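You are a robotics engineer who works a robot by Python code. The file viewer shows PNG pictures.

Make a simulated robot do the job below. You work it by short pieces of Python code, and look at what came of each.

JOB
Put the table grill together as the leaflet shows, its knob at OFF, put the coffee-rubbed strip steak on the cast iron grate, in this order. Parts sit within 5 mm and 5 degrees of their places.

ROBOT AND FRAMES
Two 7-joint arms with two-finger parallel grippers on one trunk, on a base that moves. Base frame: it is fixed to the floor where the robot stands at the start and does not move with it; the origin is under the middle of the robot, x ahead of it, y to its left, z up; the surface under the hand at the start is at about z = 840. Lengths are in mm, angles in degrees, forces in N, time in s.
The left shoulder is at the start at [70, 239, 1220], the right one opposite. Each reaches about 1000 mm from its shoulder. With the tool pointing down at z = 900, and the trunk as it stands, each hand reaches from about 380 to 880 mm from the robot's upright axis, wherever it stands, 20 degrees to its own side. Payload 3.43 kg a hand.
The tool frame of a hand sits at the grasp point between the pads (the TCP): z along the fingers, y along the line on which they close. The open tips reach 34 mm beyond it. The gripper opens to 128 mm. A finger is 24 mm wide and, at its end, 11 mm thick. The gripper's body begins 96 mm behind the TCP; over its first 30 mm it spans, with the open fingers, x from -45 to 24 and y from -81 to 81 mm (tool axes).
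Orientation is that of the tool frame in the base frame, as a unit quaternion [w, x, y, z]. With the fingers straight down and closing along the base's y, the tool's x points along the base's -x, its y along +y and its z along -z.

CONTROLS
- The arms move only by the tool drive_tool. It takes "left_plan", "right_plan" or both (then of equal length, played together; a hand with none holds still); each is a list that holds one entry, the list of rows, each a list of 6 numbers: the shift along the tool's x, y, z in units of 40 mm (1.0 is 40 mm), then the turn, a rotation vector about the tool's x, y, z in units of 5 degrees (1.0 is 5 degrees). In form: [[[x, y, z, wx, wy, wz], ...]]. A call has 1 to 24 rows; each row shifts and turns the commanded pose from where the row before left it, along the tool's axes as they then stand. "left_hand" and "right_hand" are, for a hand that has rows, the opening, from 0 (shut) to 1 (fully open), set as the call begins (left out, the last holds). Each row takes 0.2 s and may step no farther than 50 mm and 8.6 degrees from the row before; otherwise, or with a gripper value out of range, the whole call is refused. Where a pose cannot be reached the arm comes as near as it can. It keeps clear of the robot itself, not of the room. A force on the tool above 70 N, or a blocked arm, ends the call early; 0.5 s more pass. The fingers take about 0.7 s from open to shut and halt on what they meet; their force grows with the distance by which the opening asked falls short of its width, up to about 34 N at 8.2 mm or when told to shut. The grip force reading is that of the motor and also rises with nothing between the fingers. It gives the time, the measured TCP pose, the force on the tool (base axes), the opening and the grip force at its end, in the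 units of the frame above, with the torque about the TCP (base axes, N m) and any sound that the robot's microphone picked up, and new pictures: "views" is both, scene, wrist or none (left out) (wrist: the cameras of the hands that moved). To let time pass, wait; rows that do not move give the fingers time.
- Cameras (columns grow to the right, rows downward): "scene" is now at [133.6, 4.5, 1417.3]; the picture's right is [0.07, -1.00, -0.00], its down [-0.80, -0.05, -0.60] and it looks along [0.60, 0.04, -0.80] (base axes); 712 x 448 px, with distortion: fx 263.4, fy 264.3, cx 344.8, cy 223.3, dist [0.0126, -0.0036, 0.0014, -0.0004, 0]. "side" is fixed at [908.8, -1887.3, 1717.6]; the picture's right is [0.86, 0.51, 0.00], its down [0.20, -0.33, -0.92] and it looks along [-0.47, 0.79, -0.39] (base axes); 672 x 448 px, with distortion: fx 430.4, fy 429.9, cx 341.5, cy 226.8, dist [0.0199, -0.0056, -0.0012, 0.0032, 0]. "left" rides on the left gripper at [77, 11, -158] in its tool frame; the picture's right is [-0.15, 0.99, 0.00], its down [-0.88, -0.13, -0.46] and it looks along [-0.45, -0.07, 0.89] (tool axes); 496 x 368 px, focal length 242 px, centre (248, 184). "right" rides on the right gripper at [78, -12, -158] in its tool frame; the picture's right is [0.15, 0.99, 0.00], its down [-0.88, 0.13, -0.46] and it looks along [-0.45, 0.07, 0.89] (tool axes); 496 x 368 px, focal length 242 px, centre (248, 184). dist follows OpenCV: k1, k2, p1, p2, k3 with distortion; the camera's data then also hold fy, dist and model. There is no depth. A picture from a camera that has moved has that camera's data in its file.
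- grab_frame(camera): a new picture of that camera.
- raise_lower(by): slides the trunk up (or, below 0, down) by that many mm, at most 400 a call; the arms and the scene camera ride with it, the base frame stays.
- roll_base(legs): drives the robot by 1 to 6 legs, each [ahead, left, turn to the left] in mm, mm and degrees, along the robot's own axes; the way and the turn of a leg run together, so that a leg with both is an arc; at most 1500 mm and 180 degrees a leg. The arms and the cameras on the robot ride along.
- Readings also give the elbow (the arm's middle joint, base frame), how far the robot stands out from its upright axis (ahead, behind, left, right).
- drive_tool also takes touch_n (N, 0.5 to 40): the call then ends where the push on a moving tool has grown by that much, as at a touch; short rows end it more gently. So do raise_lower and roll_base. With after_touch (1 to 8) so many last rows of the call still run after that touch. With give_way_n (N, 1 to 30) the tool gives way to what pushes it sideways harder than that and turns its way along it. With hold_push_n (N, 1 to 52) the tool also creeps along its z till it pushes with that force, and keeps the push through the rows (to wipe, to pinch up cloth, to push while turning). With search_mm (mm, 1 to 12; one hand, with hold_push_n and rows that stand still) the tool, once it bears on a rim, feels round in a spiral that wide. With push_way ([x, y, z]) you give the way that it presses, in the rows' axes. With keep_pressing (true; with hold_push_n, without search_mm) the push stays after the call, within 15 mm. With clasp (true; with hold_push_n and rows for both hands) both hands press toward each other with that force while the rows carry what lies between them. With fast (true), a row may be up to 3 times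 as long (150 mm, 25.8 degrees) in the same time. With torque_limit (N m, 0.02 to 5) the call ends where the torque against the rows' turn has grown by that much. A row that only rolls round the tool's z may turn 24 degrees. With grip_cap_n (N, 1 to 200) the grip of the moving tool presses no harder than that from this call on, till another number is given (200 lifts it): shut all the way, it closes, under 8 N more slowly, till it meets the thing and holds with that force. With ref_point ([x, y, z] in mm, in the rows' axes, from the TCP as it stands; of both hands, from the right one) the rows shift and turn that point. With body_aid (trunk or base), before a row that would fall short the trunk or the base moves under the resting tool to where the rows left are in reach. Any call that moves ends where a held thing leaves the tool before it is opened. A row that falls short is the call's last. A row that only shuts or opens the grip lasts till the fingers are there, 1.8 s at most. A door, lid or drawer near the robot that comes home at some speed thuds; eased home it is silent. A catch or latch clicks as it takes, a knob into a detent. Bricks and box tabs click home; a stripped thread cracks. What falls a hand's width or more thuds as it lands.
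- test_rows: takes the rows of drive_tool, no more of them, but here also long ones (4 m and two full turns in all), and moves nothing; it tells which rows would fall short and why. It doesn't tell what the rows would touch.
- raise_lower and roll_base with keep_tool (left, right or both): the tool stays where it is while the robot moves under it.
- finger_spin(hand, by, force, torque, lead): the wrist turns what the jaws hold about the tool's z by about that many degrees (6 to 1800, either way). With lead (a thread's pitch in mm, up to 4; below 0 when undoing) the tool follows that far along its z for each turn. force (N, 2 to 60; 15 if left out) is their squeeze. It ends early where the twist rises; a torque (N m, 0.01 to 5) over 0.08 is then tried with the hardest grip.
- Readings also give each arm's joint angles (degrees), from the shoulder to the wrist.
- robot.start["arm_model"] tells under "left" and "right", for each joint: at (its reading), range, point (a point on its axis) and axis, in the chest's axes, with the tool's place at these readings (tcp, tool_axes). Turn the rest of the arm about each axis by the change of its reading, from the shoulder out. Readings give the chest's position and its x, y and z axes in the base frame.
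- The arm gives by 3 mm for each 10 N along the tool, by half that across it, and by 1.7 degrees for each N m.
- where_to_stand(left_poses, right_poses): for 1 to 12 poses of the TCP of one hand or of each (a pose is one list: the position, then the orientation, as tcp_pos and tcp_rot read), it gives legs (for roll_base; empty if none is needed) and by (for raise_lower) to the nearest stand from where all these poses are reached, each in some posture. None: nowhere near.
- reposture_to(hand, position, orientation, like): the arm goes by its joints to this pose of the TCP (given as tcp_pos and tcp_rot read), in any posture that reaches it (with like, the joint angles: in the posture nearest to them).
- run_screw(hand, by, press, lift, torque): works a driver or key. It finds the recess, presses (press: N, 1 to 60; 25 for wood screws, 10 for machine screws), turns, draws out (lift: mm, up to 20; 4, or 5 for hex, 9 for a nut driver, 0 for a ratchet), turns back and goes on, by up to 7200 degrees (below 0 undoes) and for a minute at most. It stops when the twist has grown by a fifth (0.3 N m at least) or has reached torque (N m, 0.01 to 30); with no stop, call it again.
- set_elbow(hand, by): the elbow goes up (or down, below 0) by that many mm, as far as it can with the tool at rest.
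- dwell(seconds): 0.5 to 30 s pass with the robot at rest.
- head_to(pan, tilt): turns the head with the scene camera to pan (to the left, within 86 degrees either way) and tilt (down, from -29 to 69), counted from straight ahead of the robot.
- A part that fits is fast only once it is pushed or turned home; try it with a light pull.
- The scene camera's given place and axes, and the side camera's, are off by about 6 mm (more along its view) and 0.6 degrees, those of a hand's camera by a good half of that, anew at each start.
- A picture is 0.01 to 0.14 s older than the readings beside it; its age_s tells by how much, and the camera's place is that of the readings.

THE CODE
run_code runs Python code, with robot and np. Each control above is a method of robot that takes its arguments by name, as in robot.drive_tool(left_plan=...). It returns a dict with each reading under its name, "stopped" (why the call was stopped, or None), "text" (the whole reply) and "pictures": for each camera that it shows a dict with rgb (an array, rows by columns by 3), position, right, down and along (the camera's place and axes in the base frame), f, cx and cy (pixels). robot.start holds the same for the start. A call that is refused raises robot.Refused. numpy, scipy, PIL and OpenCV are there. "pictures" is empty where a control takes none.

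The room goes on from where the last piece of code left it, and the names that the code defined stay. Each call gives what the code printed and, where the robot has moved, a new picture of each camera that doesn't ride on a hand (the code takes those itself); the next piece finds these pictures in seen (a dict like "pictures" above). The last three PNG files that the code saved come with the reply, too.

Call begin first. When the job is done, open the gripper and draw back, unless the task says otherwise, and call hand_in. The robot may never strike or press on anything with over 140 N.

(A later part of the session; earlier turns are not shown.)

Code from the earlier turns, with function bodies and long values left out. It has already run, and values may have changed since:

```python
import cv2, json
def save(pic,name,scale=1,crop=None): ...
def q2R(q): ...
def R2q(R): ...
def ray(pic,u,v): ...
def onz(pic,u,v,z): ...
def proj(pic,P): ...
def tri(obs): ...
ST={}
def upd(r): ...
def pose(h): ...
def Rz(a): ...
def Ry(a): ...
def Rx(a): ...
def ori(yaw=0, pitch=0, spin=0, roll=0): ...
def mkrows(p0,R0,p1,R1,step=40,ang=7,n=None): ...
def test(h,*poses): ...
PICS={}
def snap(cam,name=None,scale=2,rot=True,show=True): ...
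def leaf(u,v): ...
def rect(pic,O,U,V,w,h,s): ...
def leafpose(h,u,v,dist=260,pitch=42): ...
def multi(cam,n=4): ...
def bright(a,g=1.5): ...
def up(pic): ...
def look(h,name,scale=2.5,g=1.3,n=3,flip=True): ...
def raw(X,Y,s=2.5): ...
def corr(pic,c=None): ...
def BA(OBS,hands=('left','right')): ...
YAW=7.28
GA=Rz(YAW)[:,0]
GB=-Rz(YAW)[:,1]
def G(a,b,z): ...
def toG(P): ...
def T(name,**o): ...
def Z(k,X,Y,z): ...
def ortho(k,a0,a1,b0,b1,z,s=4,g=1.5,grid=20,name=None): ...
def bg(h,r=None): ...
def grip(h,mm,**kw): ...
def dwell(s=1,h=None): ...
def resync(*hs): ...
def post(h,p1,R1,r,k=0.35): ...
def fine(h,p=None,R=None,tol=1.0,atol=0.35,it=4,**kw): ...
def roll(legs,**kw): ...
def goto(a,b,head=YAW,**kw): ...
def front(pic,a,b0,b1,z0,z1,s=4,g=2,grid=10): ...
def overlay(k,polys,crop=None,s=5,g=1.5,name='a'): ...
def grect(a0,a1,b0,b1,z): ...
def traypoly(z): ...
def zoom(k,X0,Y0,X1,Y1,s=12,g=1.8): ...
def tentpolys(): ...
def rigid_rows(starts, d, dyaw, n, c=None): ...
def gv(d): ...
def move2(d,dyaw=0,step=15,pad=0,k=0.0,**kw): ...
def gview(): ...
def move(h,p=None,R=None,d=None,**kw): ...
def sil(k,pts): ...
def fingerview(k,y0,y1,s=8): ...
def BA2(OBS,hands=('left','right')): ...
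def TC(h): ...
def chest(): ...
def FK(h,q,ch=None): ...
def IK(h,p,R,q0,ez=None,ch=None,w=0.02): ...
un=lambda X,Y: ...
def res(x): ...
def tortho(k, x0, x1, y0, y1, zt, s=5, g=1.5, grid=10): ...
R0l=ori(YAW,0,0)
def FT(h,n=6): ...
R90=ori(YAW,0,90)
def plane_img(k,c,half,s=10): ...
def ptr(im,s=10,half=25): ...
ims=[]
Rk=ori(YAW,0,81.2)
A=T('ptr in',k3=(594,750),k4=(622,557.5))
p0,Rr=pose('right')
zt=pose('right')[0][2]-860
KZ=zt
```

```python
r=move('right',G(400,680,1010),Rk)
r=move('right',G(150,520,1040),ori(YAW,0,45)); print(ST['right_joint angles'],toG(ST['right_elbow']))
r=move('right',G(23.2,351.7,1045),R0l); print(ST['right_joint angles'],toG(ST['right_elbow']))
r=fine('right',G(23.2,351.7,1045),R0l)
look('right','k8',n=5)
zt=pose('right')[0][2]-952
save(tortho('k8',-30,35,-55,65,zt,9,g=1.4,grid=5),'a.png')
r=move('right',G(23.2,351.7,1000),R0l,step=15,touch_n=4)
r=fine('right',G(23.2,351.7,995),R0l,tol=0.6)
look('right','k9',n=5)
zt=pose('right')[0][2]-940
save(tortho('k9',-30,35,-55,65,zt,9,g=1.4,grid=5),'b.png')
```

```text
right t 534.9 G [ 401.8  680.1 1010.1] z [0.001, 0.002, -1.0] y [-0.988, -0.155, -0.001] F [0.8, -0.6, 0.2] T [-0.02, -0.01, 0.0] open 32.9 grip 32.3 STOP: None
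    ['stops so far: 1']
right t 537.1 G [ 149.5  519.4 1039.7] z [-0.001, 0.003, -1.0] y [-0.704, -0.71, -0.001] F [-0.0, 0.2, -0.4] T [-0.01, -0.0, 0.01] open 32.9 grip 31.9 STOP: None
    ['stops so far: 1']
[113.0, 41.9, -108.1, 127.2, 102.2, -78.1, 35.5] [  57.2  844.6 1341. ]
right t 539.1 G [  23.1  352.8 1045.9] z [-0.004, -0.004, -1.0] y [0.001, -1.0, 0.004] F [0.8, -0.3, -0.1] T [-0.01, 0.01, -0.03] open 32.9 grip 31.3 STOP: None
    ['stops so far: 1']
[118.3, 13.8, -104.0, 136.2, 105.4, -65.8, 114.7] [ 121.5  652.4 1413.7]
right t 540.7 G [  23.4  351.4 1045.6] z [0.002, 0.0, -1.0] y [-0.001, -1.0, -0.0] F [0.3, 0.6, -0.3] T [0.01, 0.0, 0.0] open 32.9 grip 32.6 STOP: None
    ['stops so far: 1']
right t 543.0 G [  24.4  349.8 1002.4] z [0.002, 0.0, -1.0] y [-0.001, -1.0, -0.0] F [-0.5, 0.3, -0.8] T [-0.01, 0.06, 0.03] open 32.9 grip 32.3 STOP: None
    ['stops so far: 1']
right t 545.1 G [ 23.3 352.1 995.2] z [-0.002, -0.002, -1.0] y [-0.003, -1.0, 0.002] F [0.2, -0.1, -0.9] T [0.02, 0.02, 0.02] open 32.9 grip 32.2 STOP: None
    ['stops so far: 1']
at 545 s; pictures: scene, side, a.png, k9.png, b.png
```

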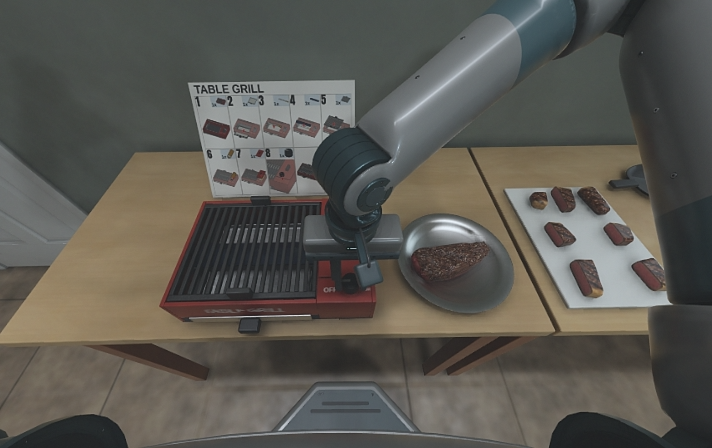

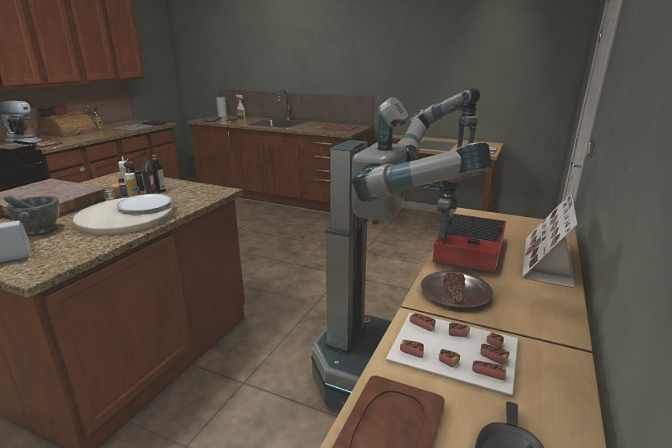

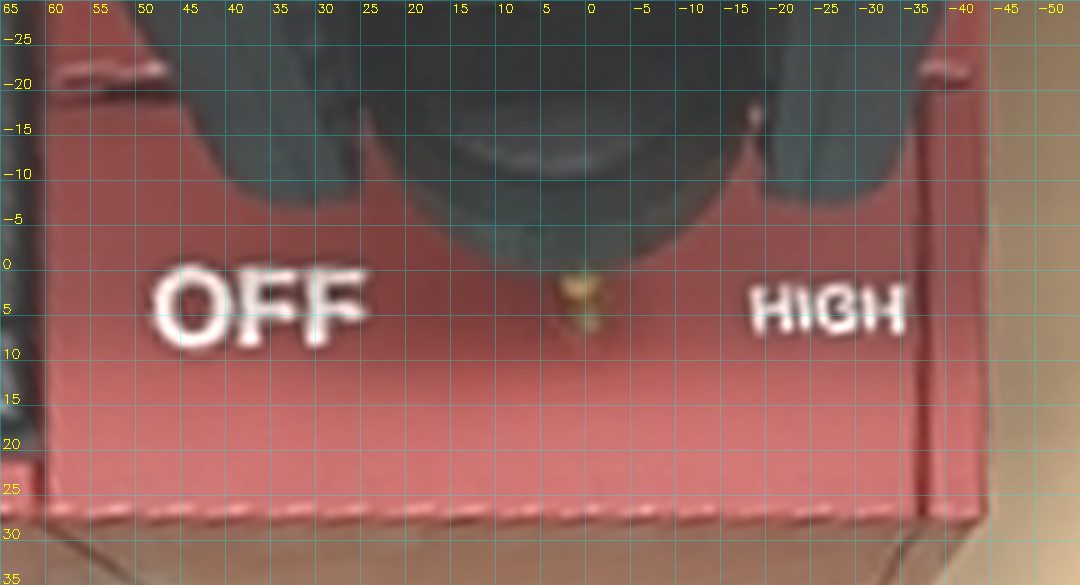

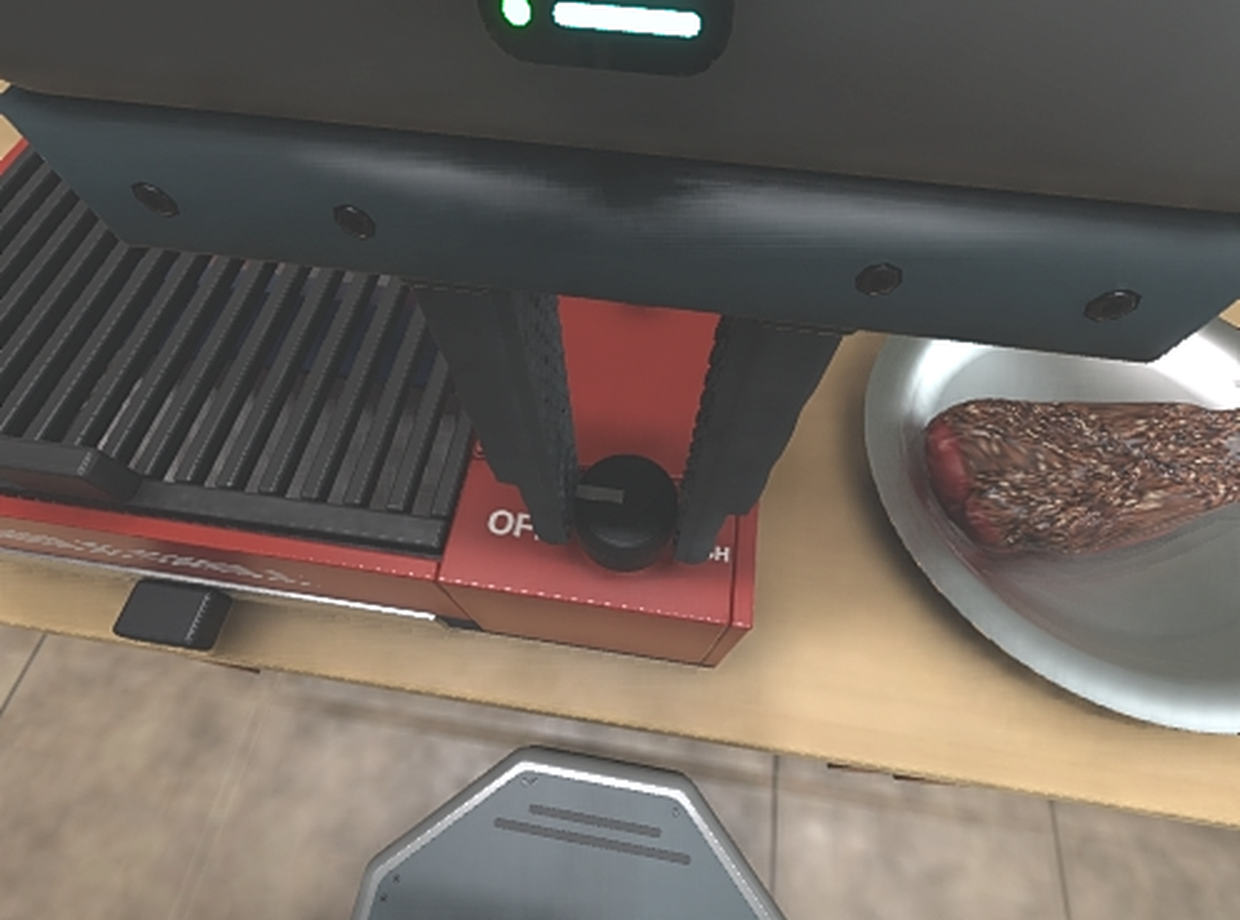

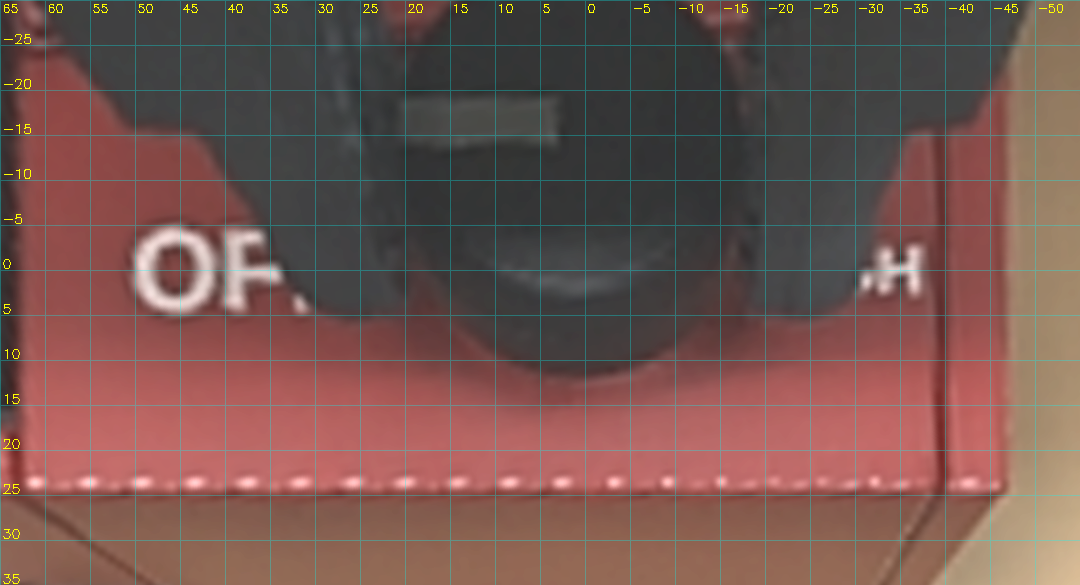

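```python
r=move('right',G(23.3,352.0,976),R0l,step=1.5,touch_n=5)
FT('right',1)
look('right','k10',n=3)
zt=pose('right')[0][2]-940
save(tortho('k10',-30,35,-55,65,zt,9,g=1.4,grid=5),'b.png')
```

```text
right t 548.4 G [ 21.5 351.  978.4] z [0.0, -0.002, -1.0] y [-0.003, -1.0, 0.002] F [-0.7, -0.9, -0.5] T [-0.05, -0.01, -0.01] open 32.9 grip 32.1 STOP: stopped in row 13 (right hand): the force on the tool changed by as much as was asked; the commanded pose now lies on the row's line, as far along as the tool got
    ['heard: snap', 'stops so far: 1', "stopped in row 13 (right hand): the force on the tool changed by as much as was asked; the commanded pose now lies on the row's line, as far along as the tool got"]
G [ 21.5 351.  978.4] F [-0.5 -0.9 -0.8] T [-0.1  0.   0. ]
at 549 s; pictures: scene, side, k10.png, b.png
```

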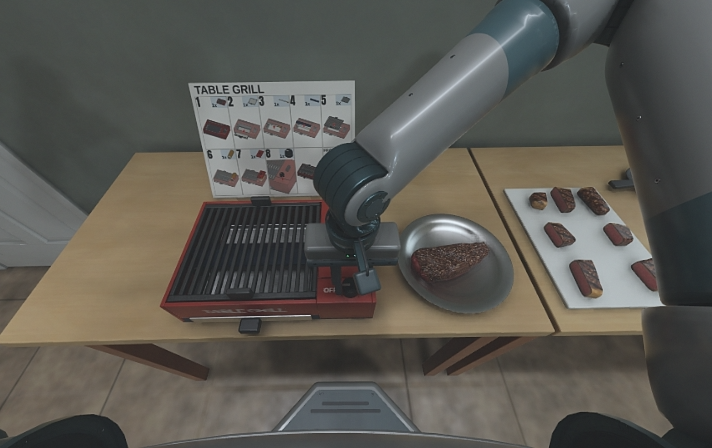

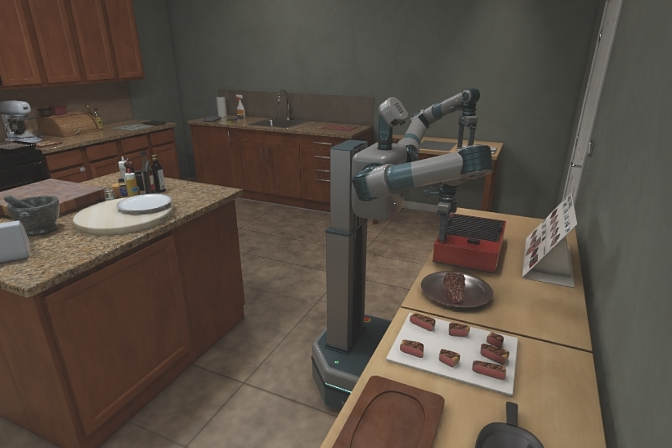

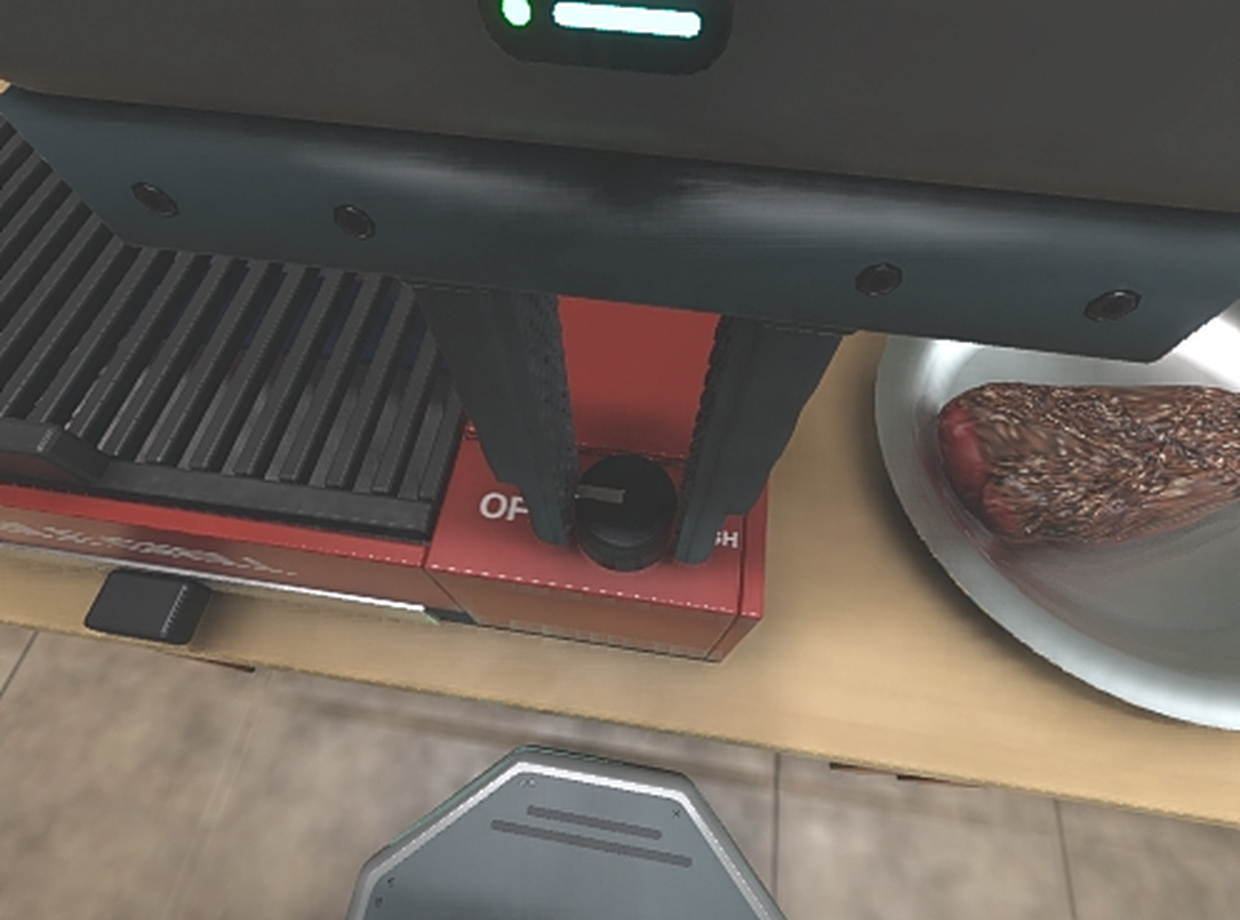

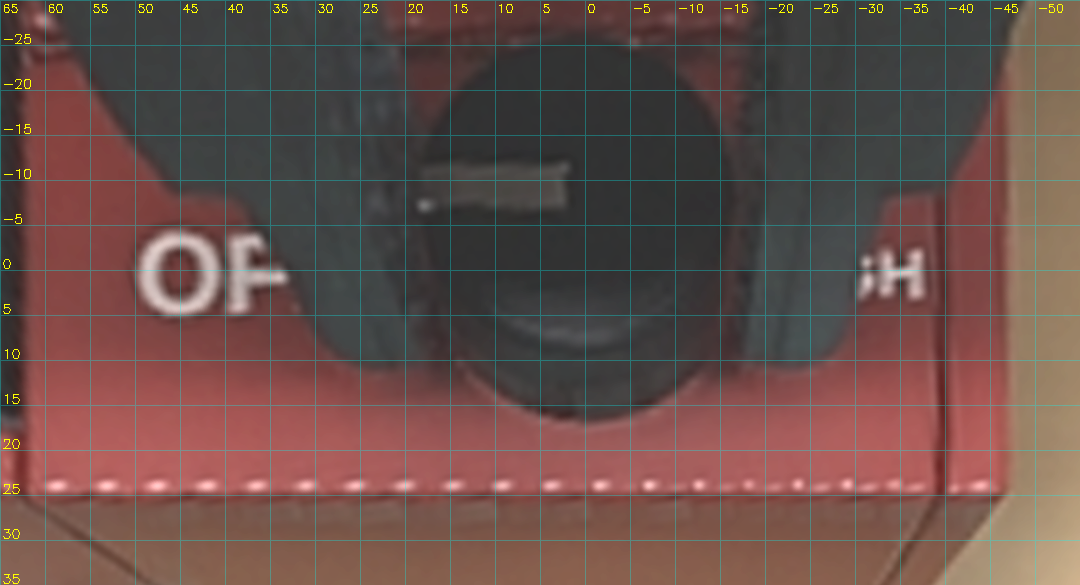

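```python
r=move('right',d=[0,0,-4],step=1,touch_n=8)
FT('right',1)
r=move('right',G(21.6,351.1,978.4),R0l,step=1,pad=1)
FT('right',1)
r=move('right',d=[0,0,2.5],step=0.5,touch_n=3)
FT('right',1)
```

```text
right t 550.5 G [ 21.5 351.  978.4] z [0.0, -0.002, -1.0] y [-0.003, -1.0, 0.002] F [0.4, -1.0, -1.0] T [-0.01, -0.0, -0.04] open 32.9 grip 31.8 STOP: stopped in row 4 (right hand): the force on the tool changed by as much as was asked; the commanded pose now lies on the row's line, as far along as the tool got
    ['stops so far: 1', "stopped in row 4 (right hand): the force on the tool changed by as much as was asked; the commanded pose now lies on the row's line, as far along as the tool got"]
G [ 21.5 351.  978.4] F [-0.3 -0.6 -1.2] T [-0.1  0.   0. ]
right t 551.5 G [ 21.5 351.  978.4] z [0.0, -0.002, -1.0] y [0.003, -1.0, 0.002] F [0.6, -0.1, 2.4] T [0.01, 0.05, 0.03] open 32.9 grip 32.3 STOP: None
    ['stops so far: 1']
G [ 21.5 351.  978.4] F [ 0.5 -0.1  2.3] T [0. 0. 0.]
right t 553.5 G [ 21.5 351.  978.4] z [-0.002, -0.002, -1.0] y [0.009, -1.0, 0.002] F [-0.2, -0.4, -1.5] T [-0.05, -0.01, 0.06] open 32.9 grip 32.2 STOP: stopped in row 5 (right hand): the force on the tool changed by as much as was asked; the commanded pose now lies on the row's line, as far along as the tool got
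    ['stops so far: 1', "stopped in row 5 (right hand): the force on the tool changed by as much as was asked; the commanded pose now lies on the row's line, as far along as the tool got"]
G [ 21.5 351.  978.4] F [-0.2 -0.3 -1.4] T [-0.   0.   0.1]
at 554 s; pictures: scene, side
```

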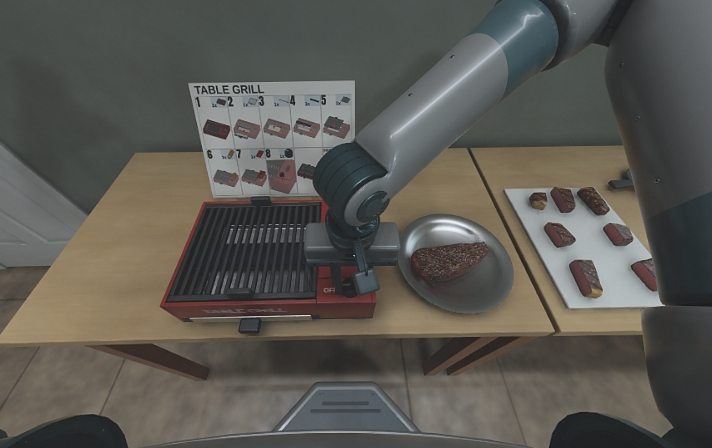

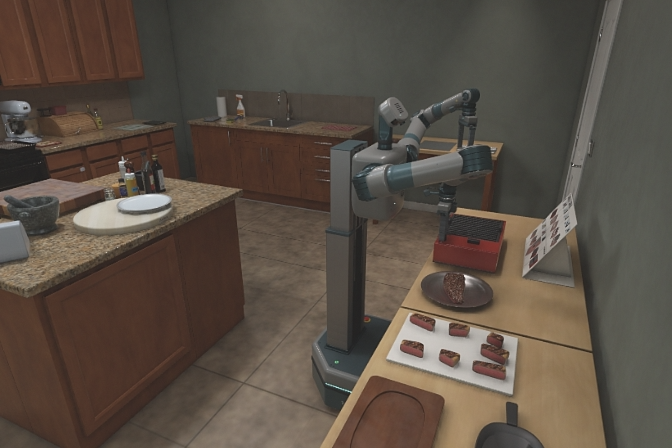

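```python
grip('right',55)
r=move('right',d=[0,0,45],step=15)
r=move('right',G(100,340,1020),R0l,hand=1.0)
look('right','k11',n=5)
im=ortho('k11',-10,70,285,405,960,s=8,grid=10,name='a')
im=plane_img('k11',G(22.5,351.3,960),25); print(ptr(im))
```

```text
right t 554.8 G [ 24.4 350.6 979.4] z [-0.004, -0.0, -1.0] y [0.009, -1.0, 0.0] F [0.3, 0.7, -0.3] T [-0.03, -0.02, 0.04] open 54.9 grip 0.0 STOP: None
    ['stops so far: 1']
right t 555.9 G [  23.4  351.7 1022.1] z [-0.004, -0.002, -1.0] y [0.009, -1.0, 0.002] F [0.0, 0.6, 0.5] T [-0.02, 0.04, -0.01] open 54.9 grip 0.1 STOP: None
    ['stops so far: 1']
right t 557.3 G [ 101.7  339.7 1019.2] z [0.002, 0.004, -1.0] y [-0.003, -1.0, -0.004] F [-0.0, 0.3, -0.2] T [0.0, 0.0, -0.01] open 128.1 grip 0.0 STOP: None
    ['stops so far: 1']
(array([ 0.3, -8.6]), np.float64(89.91346904566434), array([ 4.4, 14.8]))
at 557 s; pictures: scene, side, k11.png, a.png
```

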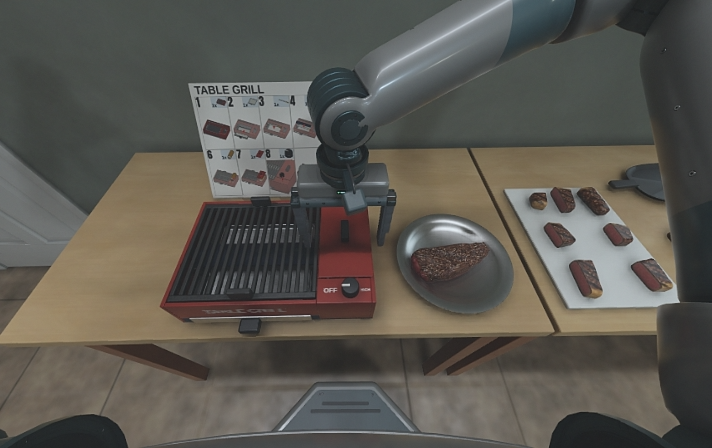

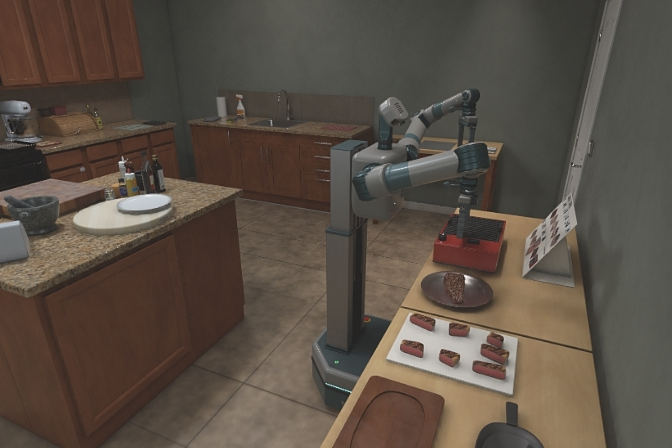

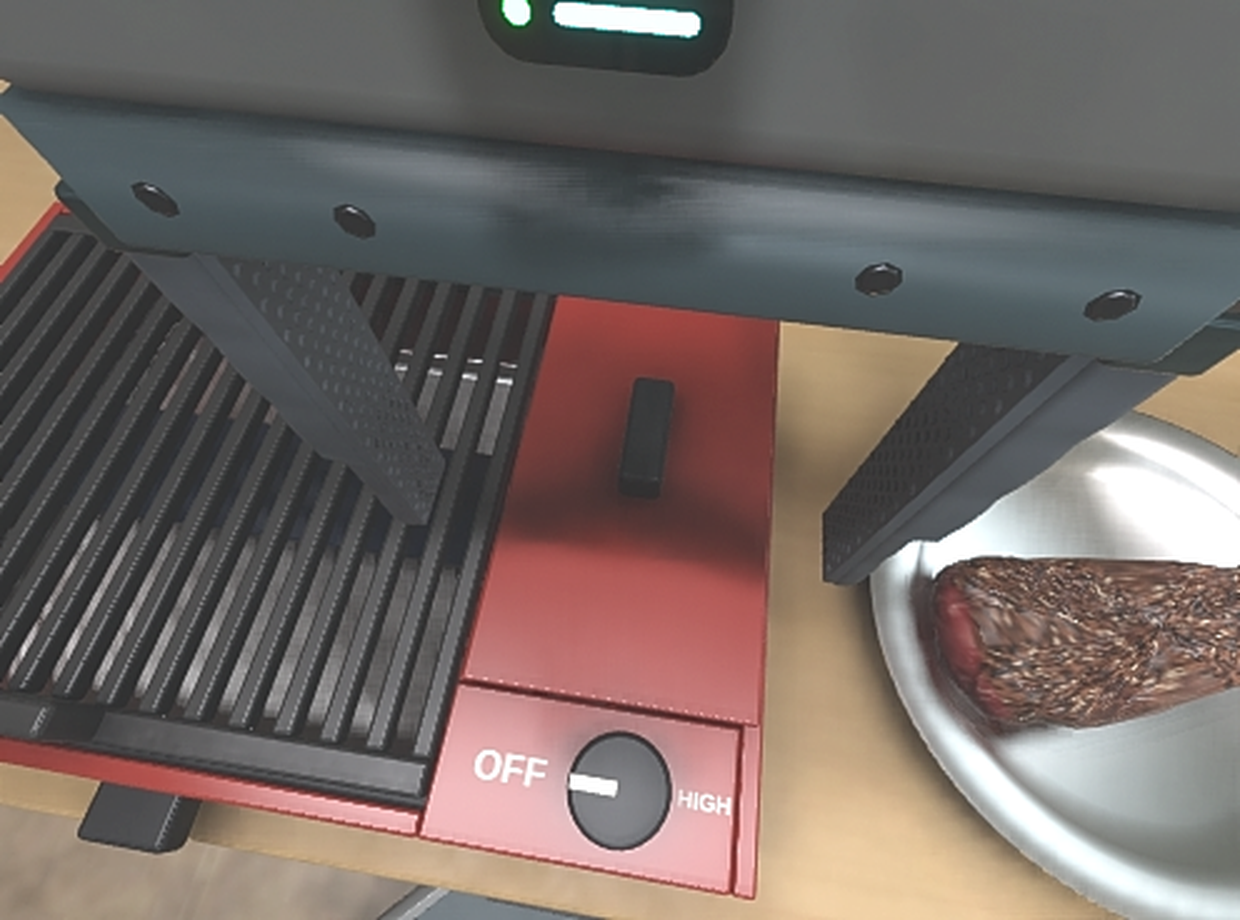

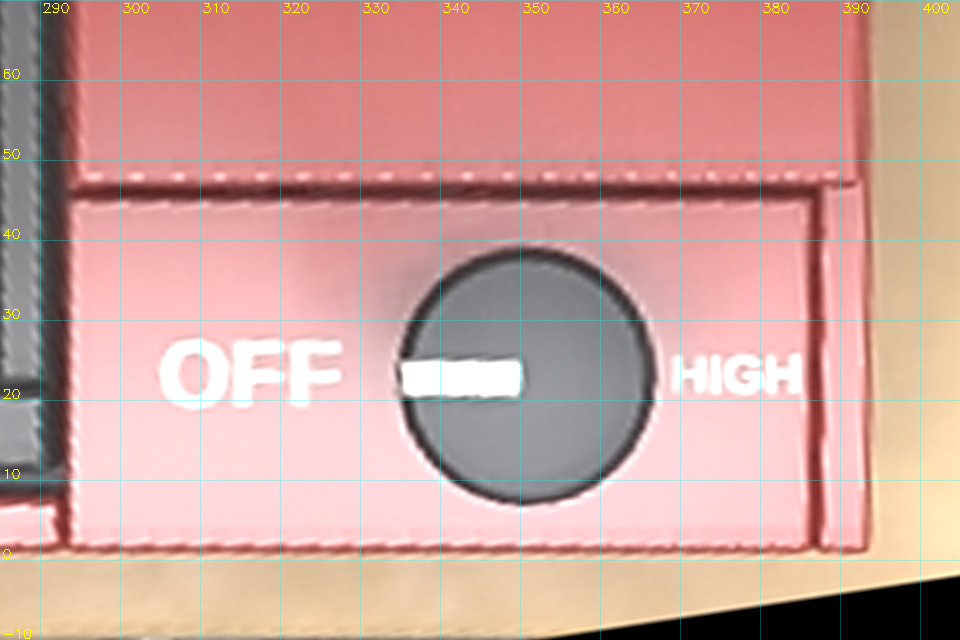

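```python
r=move('right',G(150,420,1050),R0l)
r=move('right',G(200,570,1030),R0l); print(ST['right_joint angles'],toG(ST['right_elbow']))
look('right','m1',n=3)
r=move('right',G(140,510,1030),ori(YAW,0,90)); print(ST['right_joint angles'],toG(ST['right_elbow']))
look('right','m2',n=3)
a=ortho('m1',0,280,440,720,878,s=3,grid=20); b=ortho('m2',0,280,440,720,878,s=3,grid=20)
save(np.hstack([a,b]),'a.png')
```

```text
right t 558.4 G [ 150.   421.4 1050.5] z [-0.002, -0.0, -1.0] y [-0.003, -1.0, 0.0] F [-0.8, -0.7, -0.1] T [-0.02, -0.03, 0.0] open 128.1 grip 0.0 STOP: None
    ['stops so far: 1']
right t 559.9 G [ 202.7  568.2 1029.6] z [-0.002, -0.0, -1.0] y [-0.003, -1.0, 0.0] F [-0.7, 0.3, -0.4] T [-0.03, -0.01, 0.0] open 128.1 grip 0.1 STOP: None
    ['stops so far: 1']
[114.2, 45.0, -114.1, 118.3, 102.1, -76.5, 67.2] [  43.9  862.1 1338.8]
right t 563.0 G [ 140.   510.8 1032.2] z [-0.0, 0.006, -1.0] y [-1.0, 0.0, 0.0] F [-0.1, 0.4, 0.2] T [-0.03, 0.02, 0.0] open 128.1 grip 0.0 STOP: None
    ['stops so far: 1']
[111.6, 40.7, -107.5, 128.9, 100.8, -77.8, -6.4] [  70.9  836.5 1335.7]
at 563 s; pictures: scene, side, m1.png, m2.png, a.png
```

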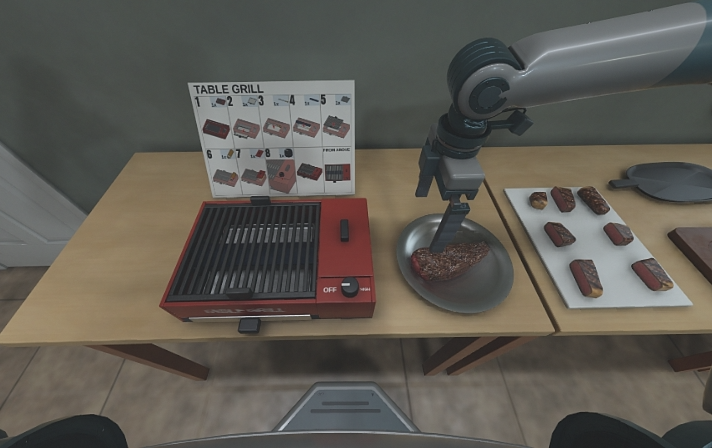

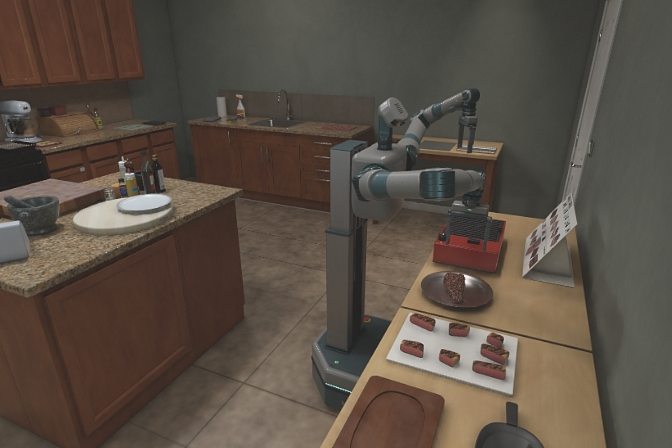

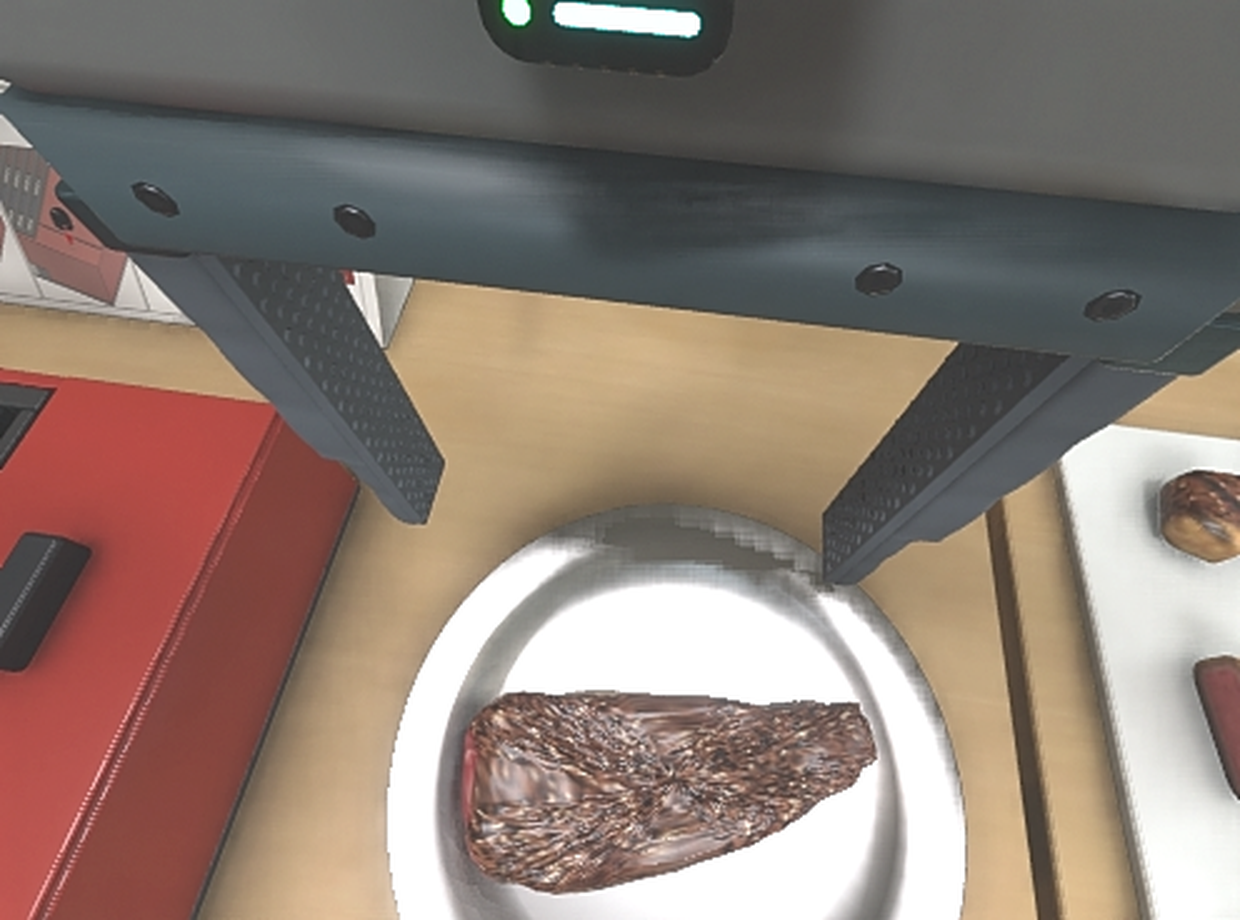

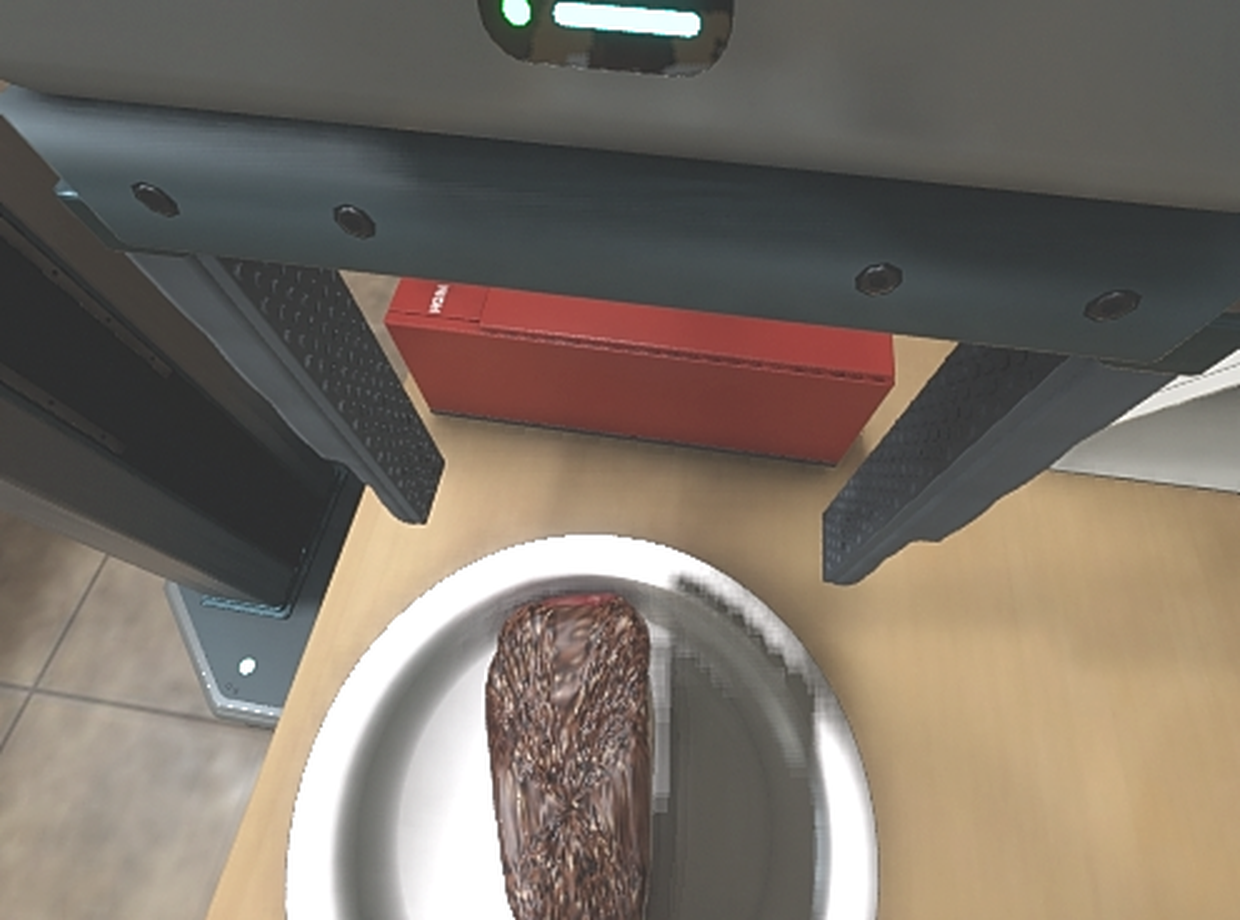

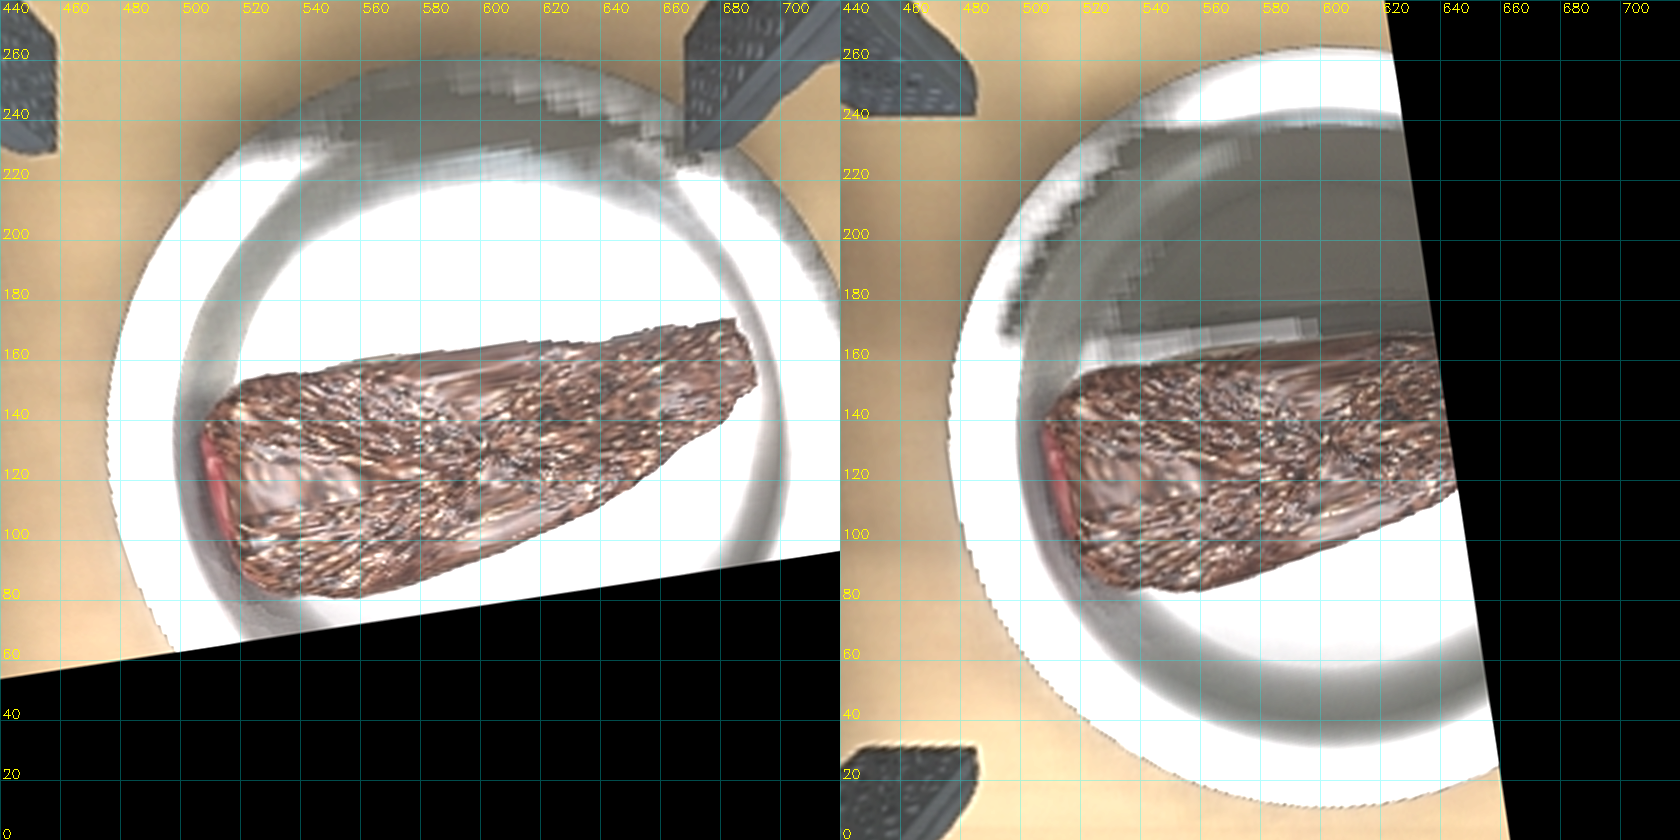

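```python
Rm=ori(YAW,0,103.5)
test('right',(G(126,583,960),Rm),(G(126,583,880),Rm),(G(126,583,1040),Rm),(G(129,350,1040),R90),(G(129,140,1040),R90),(G(129,140,975),R90))
r=move('right',G(126,583,960),Rm,hand=108/128)
r=fine('right',G(126,583,935),Rm); print(ST['right_joint angles'],toG(ST['right_elbow']))
look('right','m3',n=3)
zt=pose('right')[0][2]-870
save(tortho('m3',-100,120,-90,90,zt,4,g=1.2),'a.png')
```

```text
every row is in reach
right t 564.3 G [127.9 581.8 957.8] z [-0.002, -0.004, -1.0] y [-0.973, 0.231, 0.001] F [0.8, -0.3, 0.2] T [-0.01, 0.03, -0.01] open 108.1 grip 0.1 STOP: None
    ['stops so far: 1']
right t 566.3 G [125.2 584.  935.9] z [-0.0, -0.003, -1.0] y [-0.971, 0.24, -0.001] F [-0.5, -0.5, 0.8] T [0.0, 0.0, -0.01] open 108.1 grip 0.0 STOP: None
    ['stops so far: 1']
[102.8, 51.5, -114.4, 132.4, 86.1, -73.9, -25.0] [  30.5  896.  1267.6]
at 566 s; pictures: scene, side, m3.png, a.png
```

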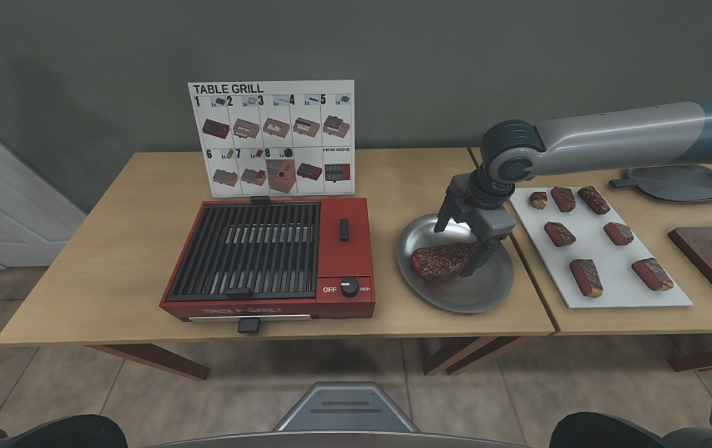

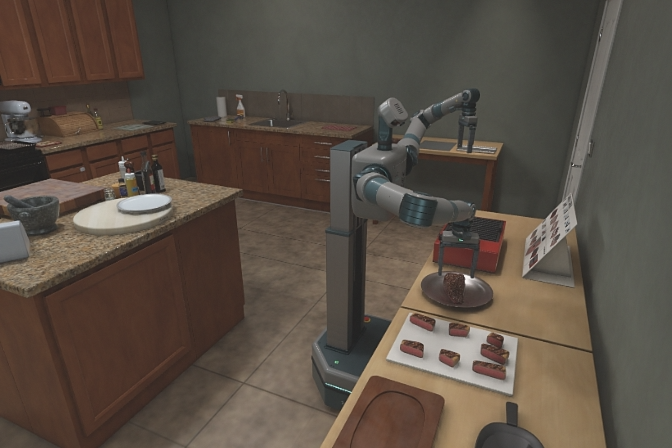

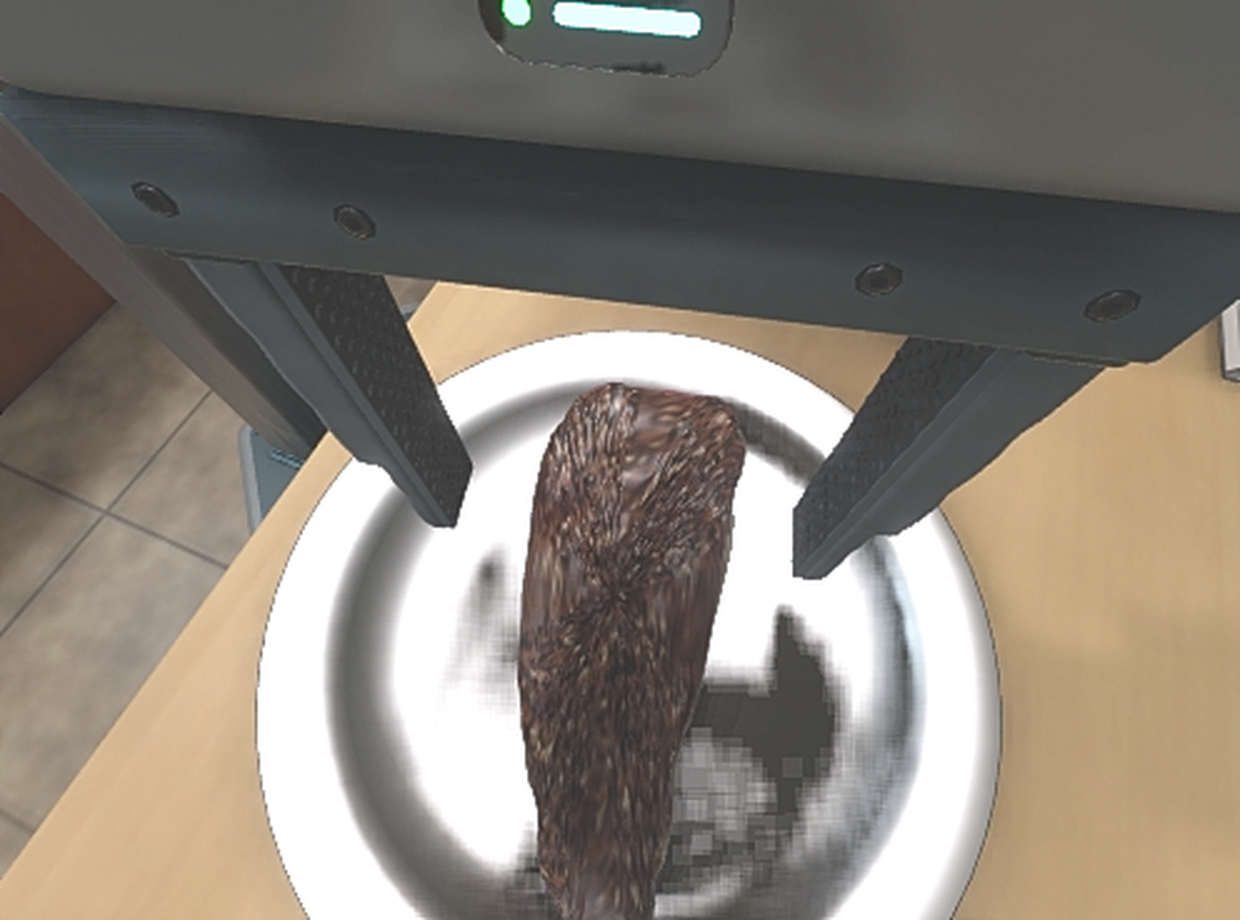

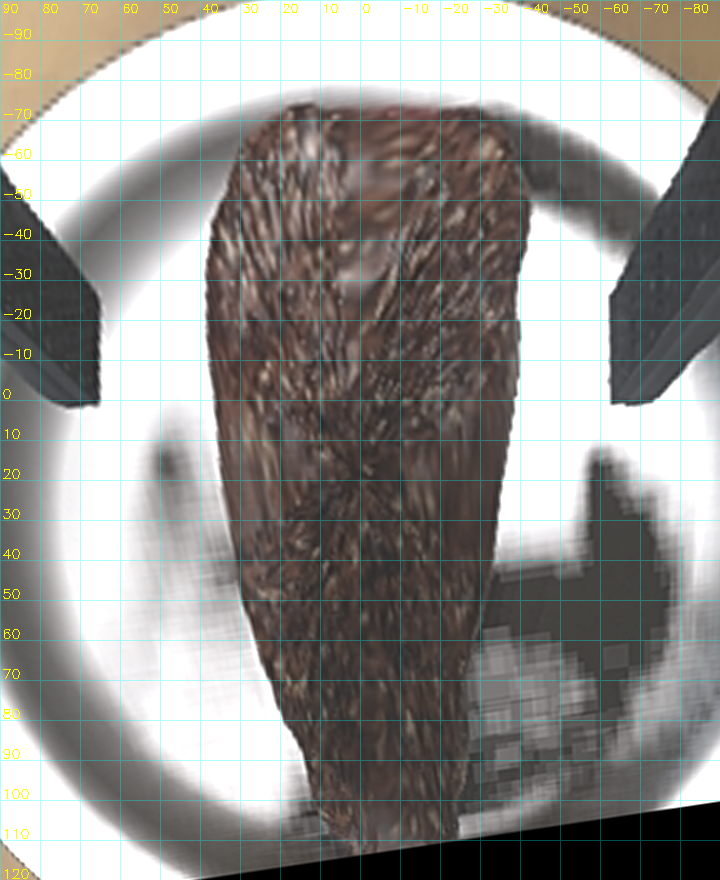

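```python
p0,Rr=pose('right')
pg=p0+Rr@np.array([5,-0.7,0])
r=move('right',np.array([pg[0],pg[1],893]),Rm,step=12,touch_n=3,hand=102/128)
if not r['stopped']:
    r=move('right',np.array([pg[0],pg[1],872]),Rm,step=2,touch_n=2.5)
FT('right',1)
look('right','m4',n=3)
```

```text
right t 568.5 G [127.4 589.9 894.3] z [0.005, 0.007, -1.0] y [-0.972, 0.233, -0.003] F [0.5, -0.0, -0.4] T [-0.01, 0.02, 0.0] open 101.9 grip 0.2 STOP: None
    ['stops so far: 1']
right t 571.1 G [127.2 589.1 878.1] z [0.005, 0.007, -1.0] y [-0.973, 0.231, -0.003] F [0.2, -0.7, -0.2] T [0.04, 0.02, -0.01] open 101.9 grip 0.0 STOP: stopped in row 10 (right hand): the force on the tool changed by as much as was asked; the commanded pose now lies on the row's line, as far along as the tool got
    ['stops so far: 1', "stopped in row 10 (right hand): the force on the tool changed by as much as was asked; the commanded pose now lies on the row's line, as far along as the tool got"]
G [127.3 589.1 878.3] F [0.  0.3 0.1] T [ 0.  0. -0.]
at 572 s; pictures: scene, side, m4.png
```

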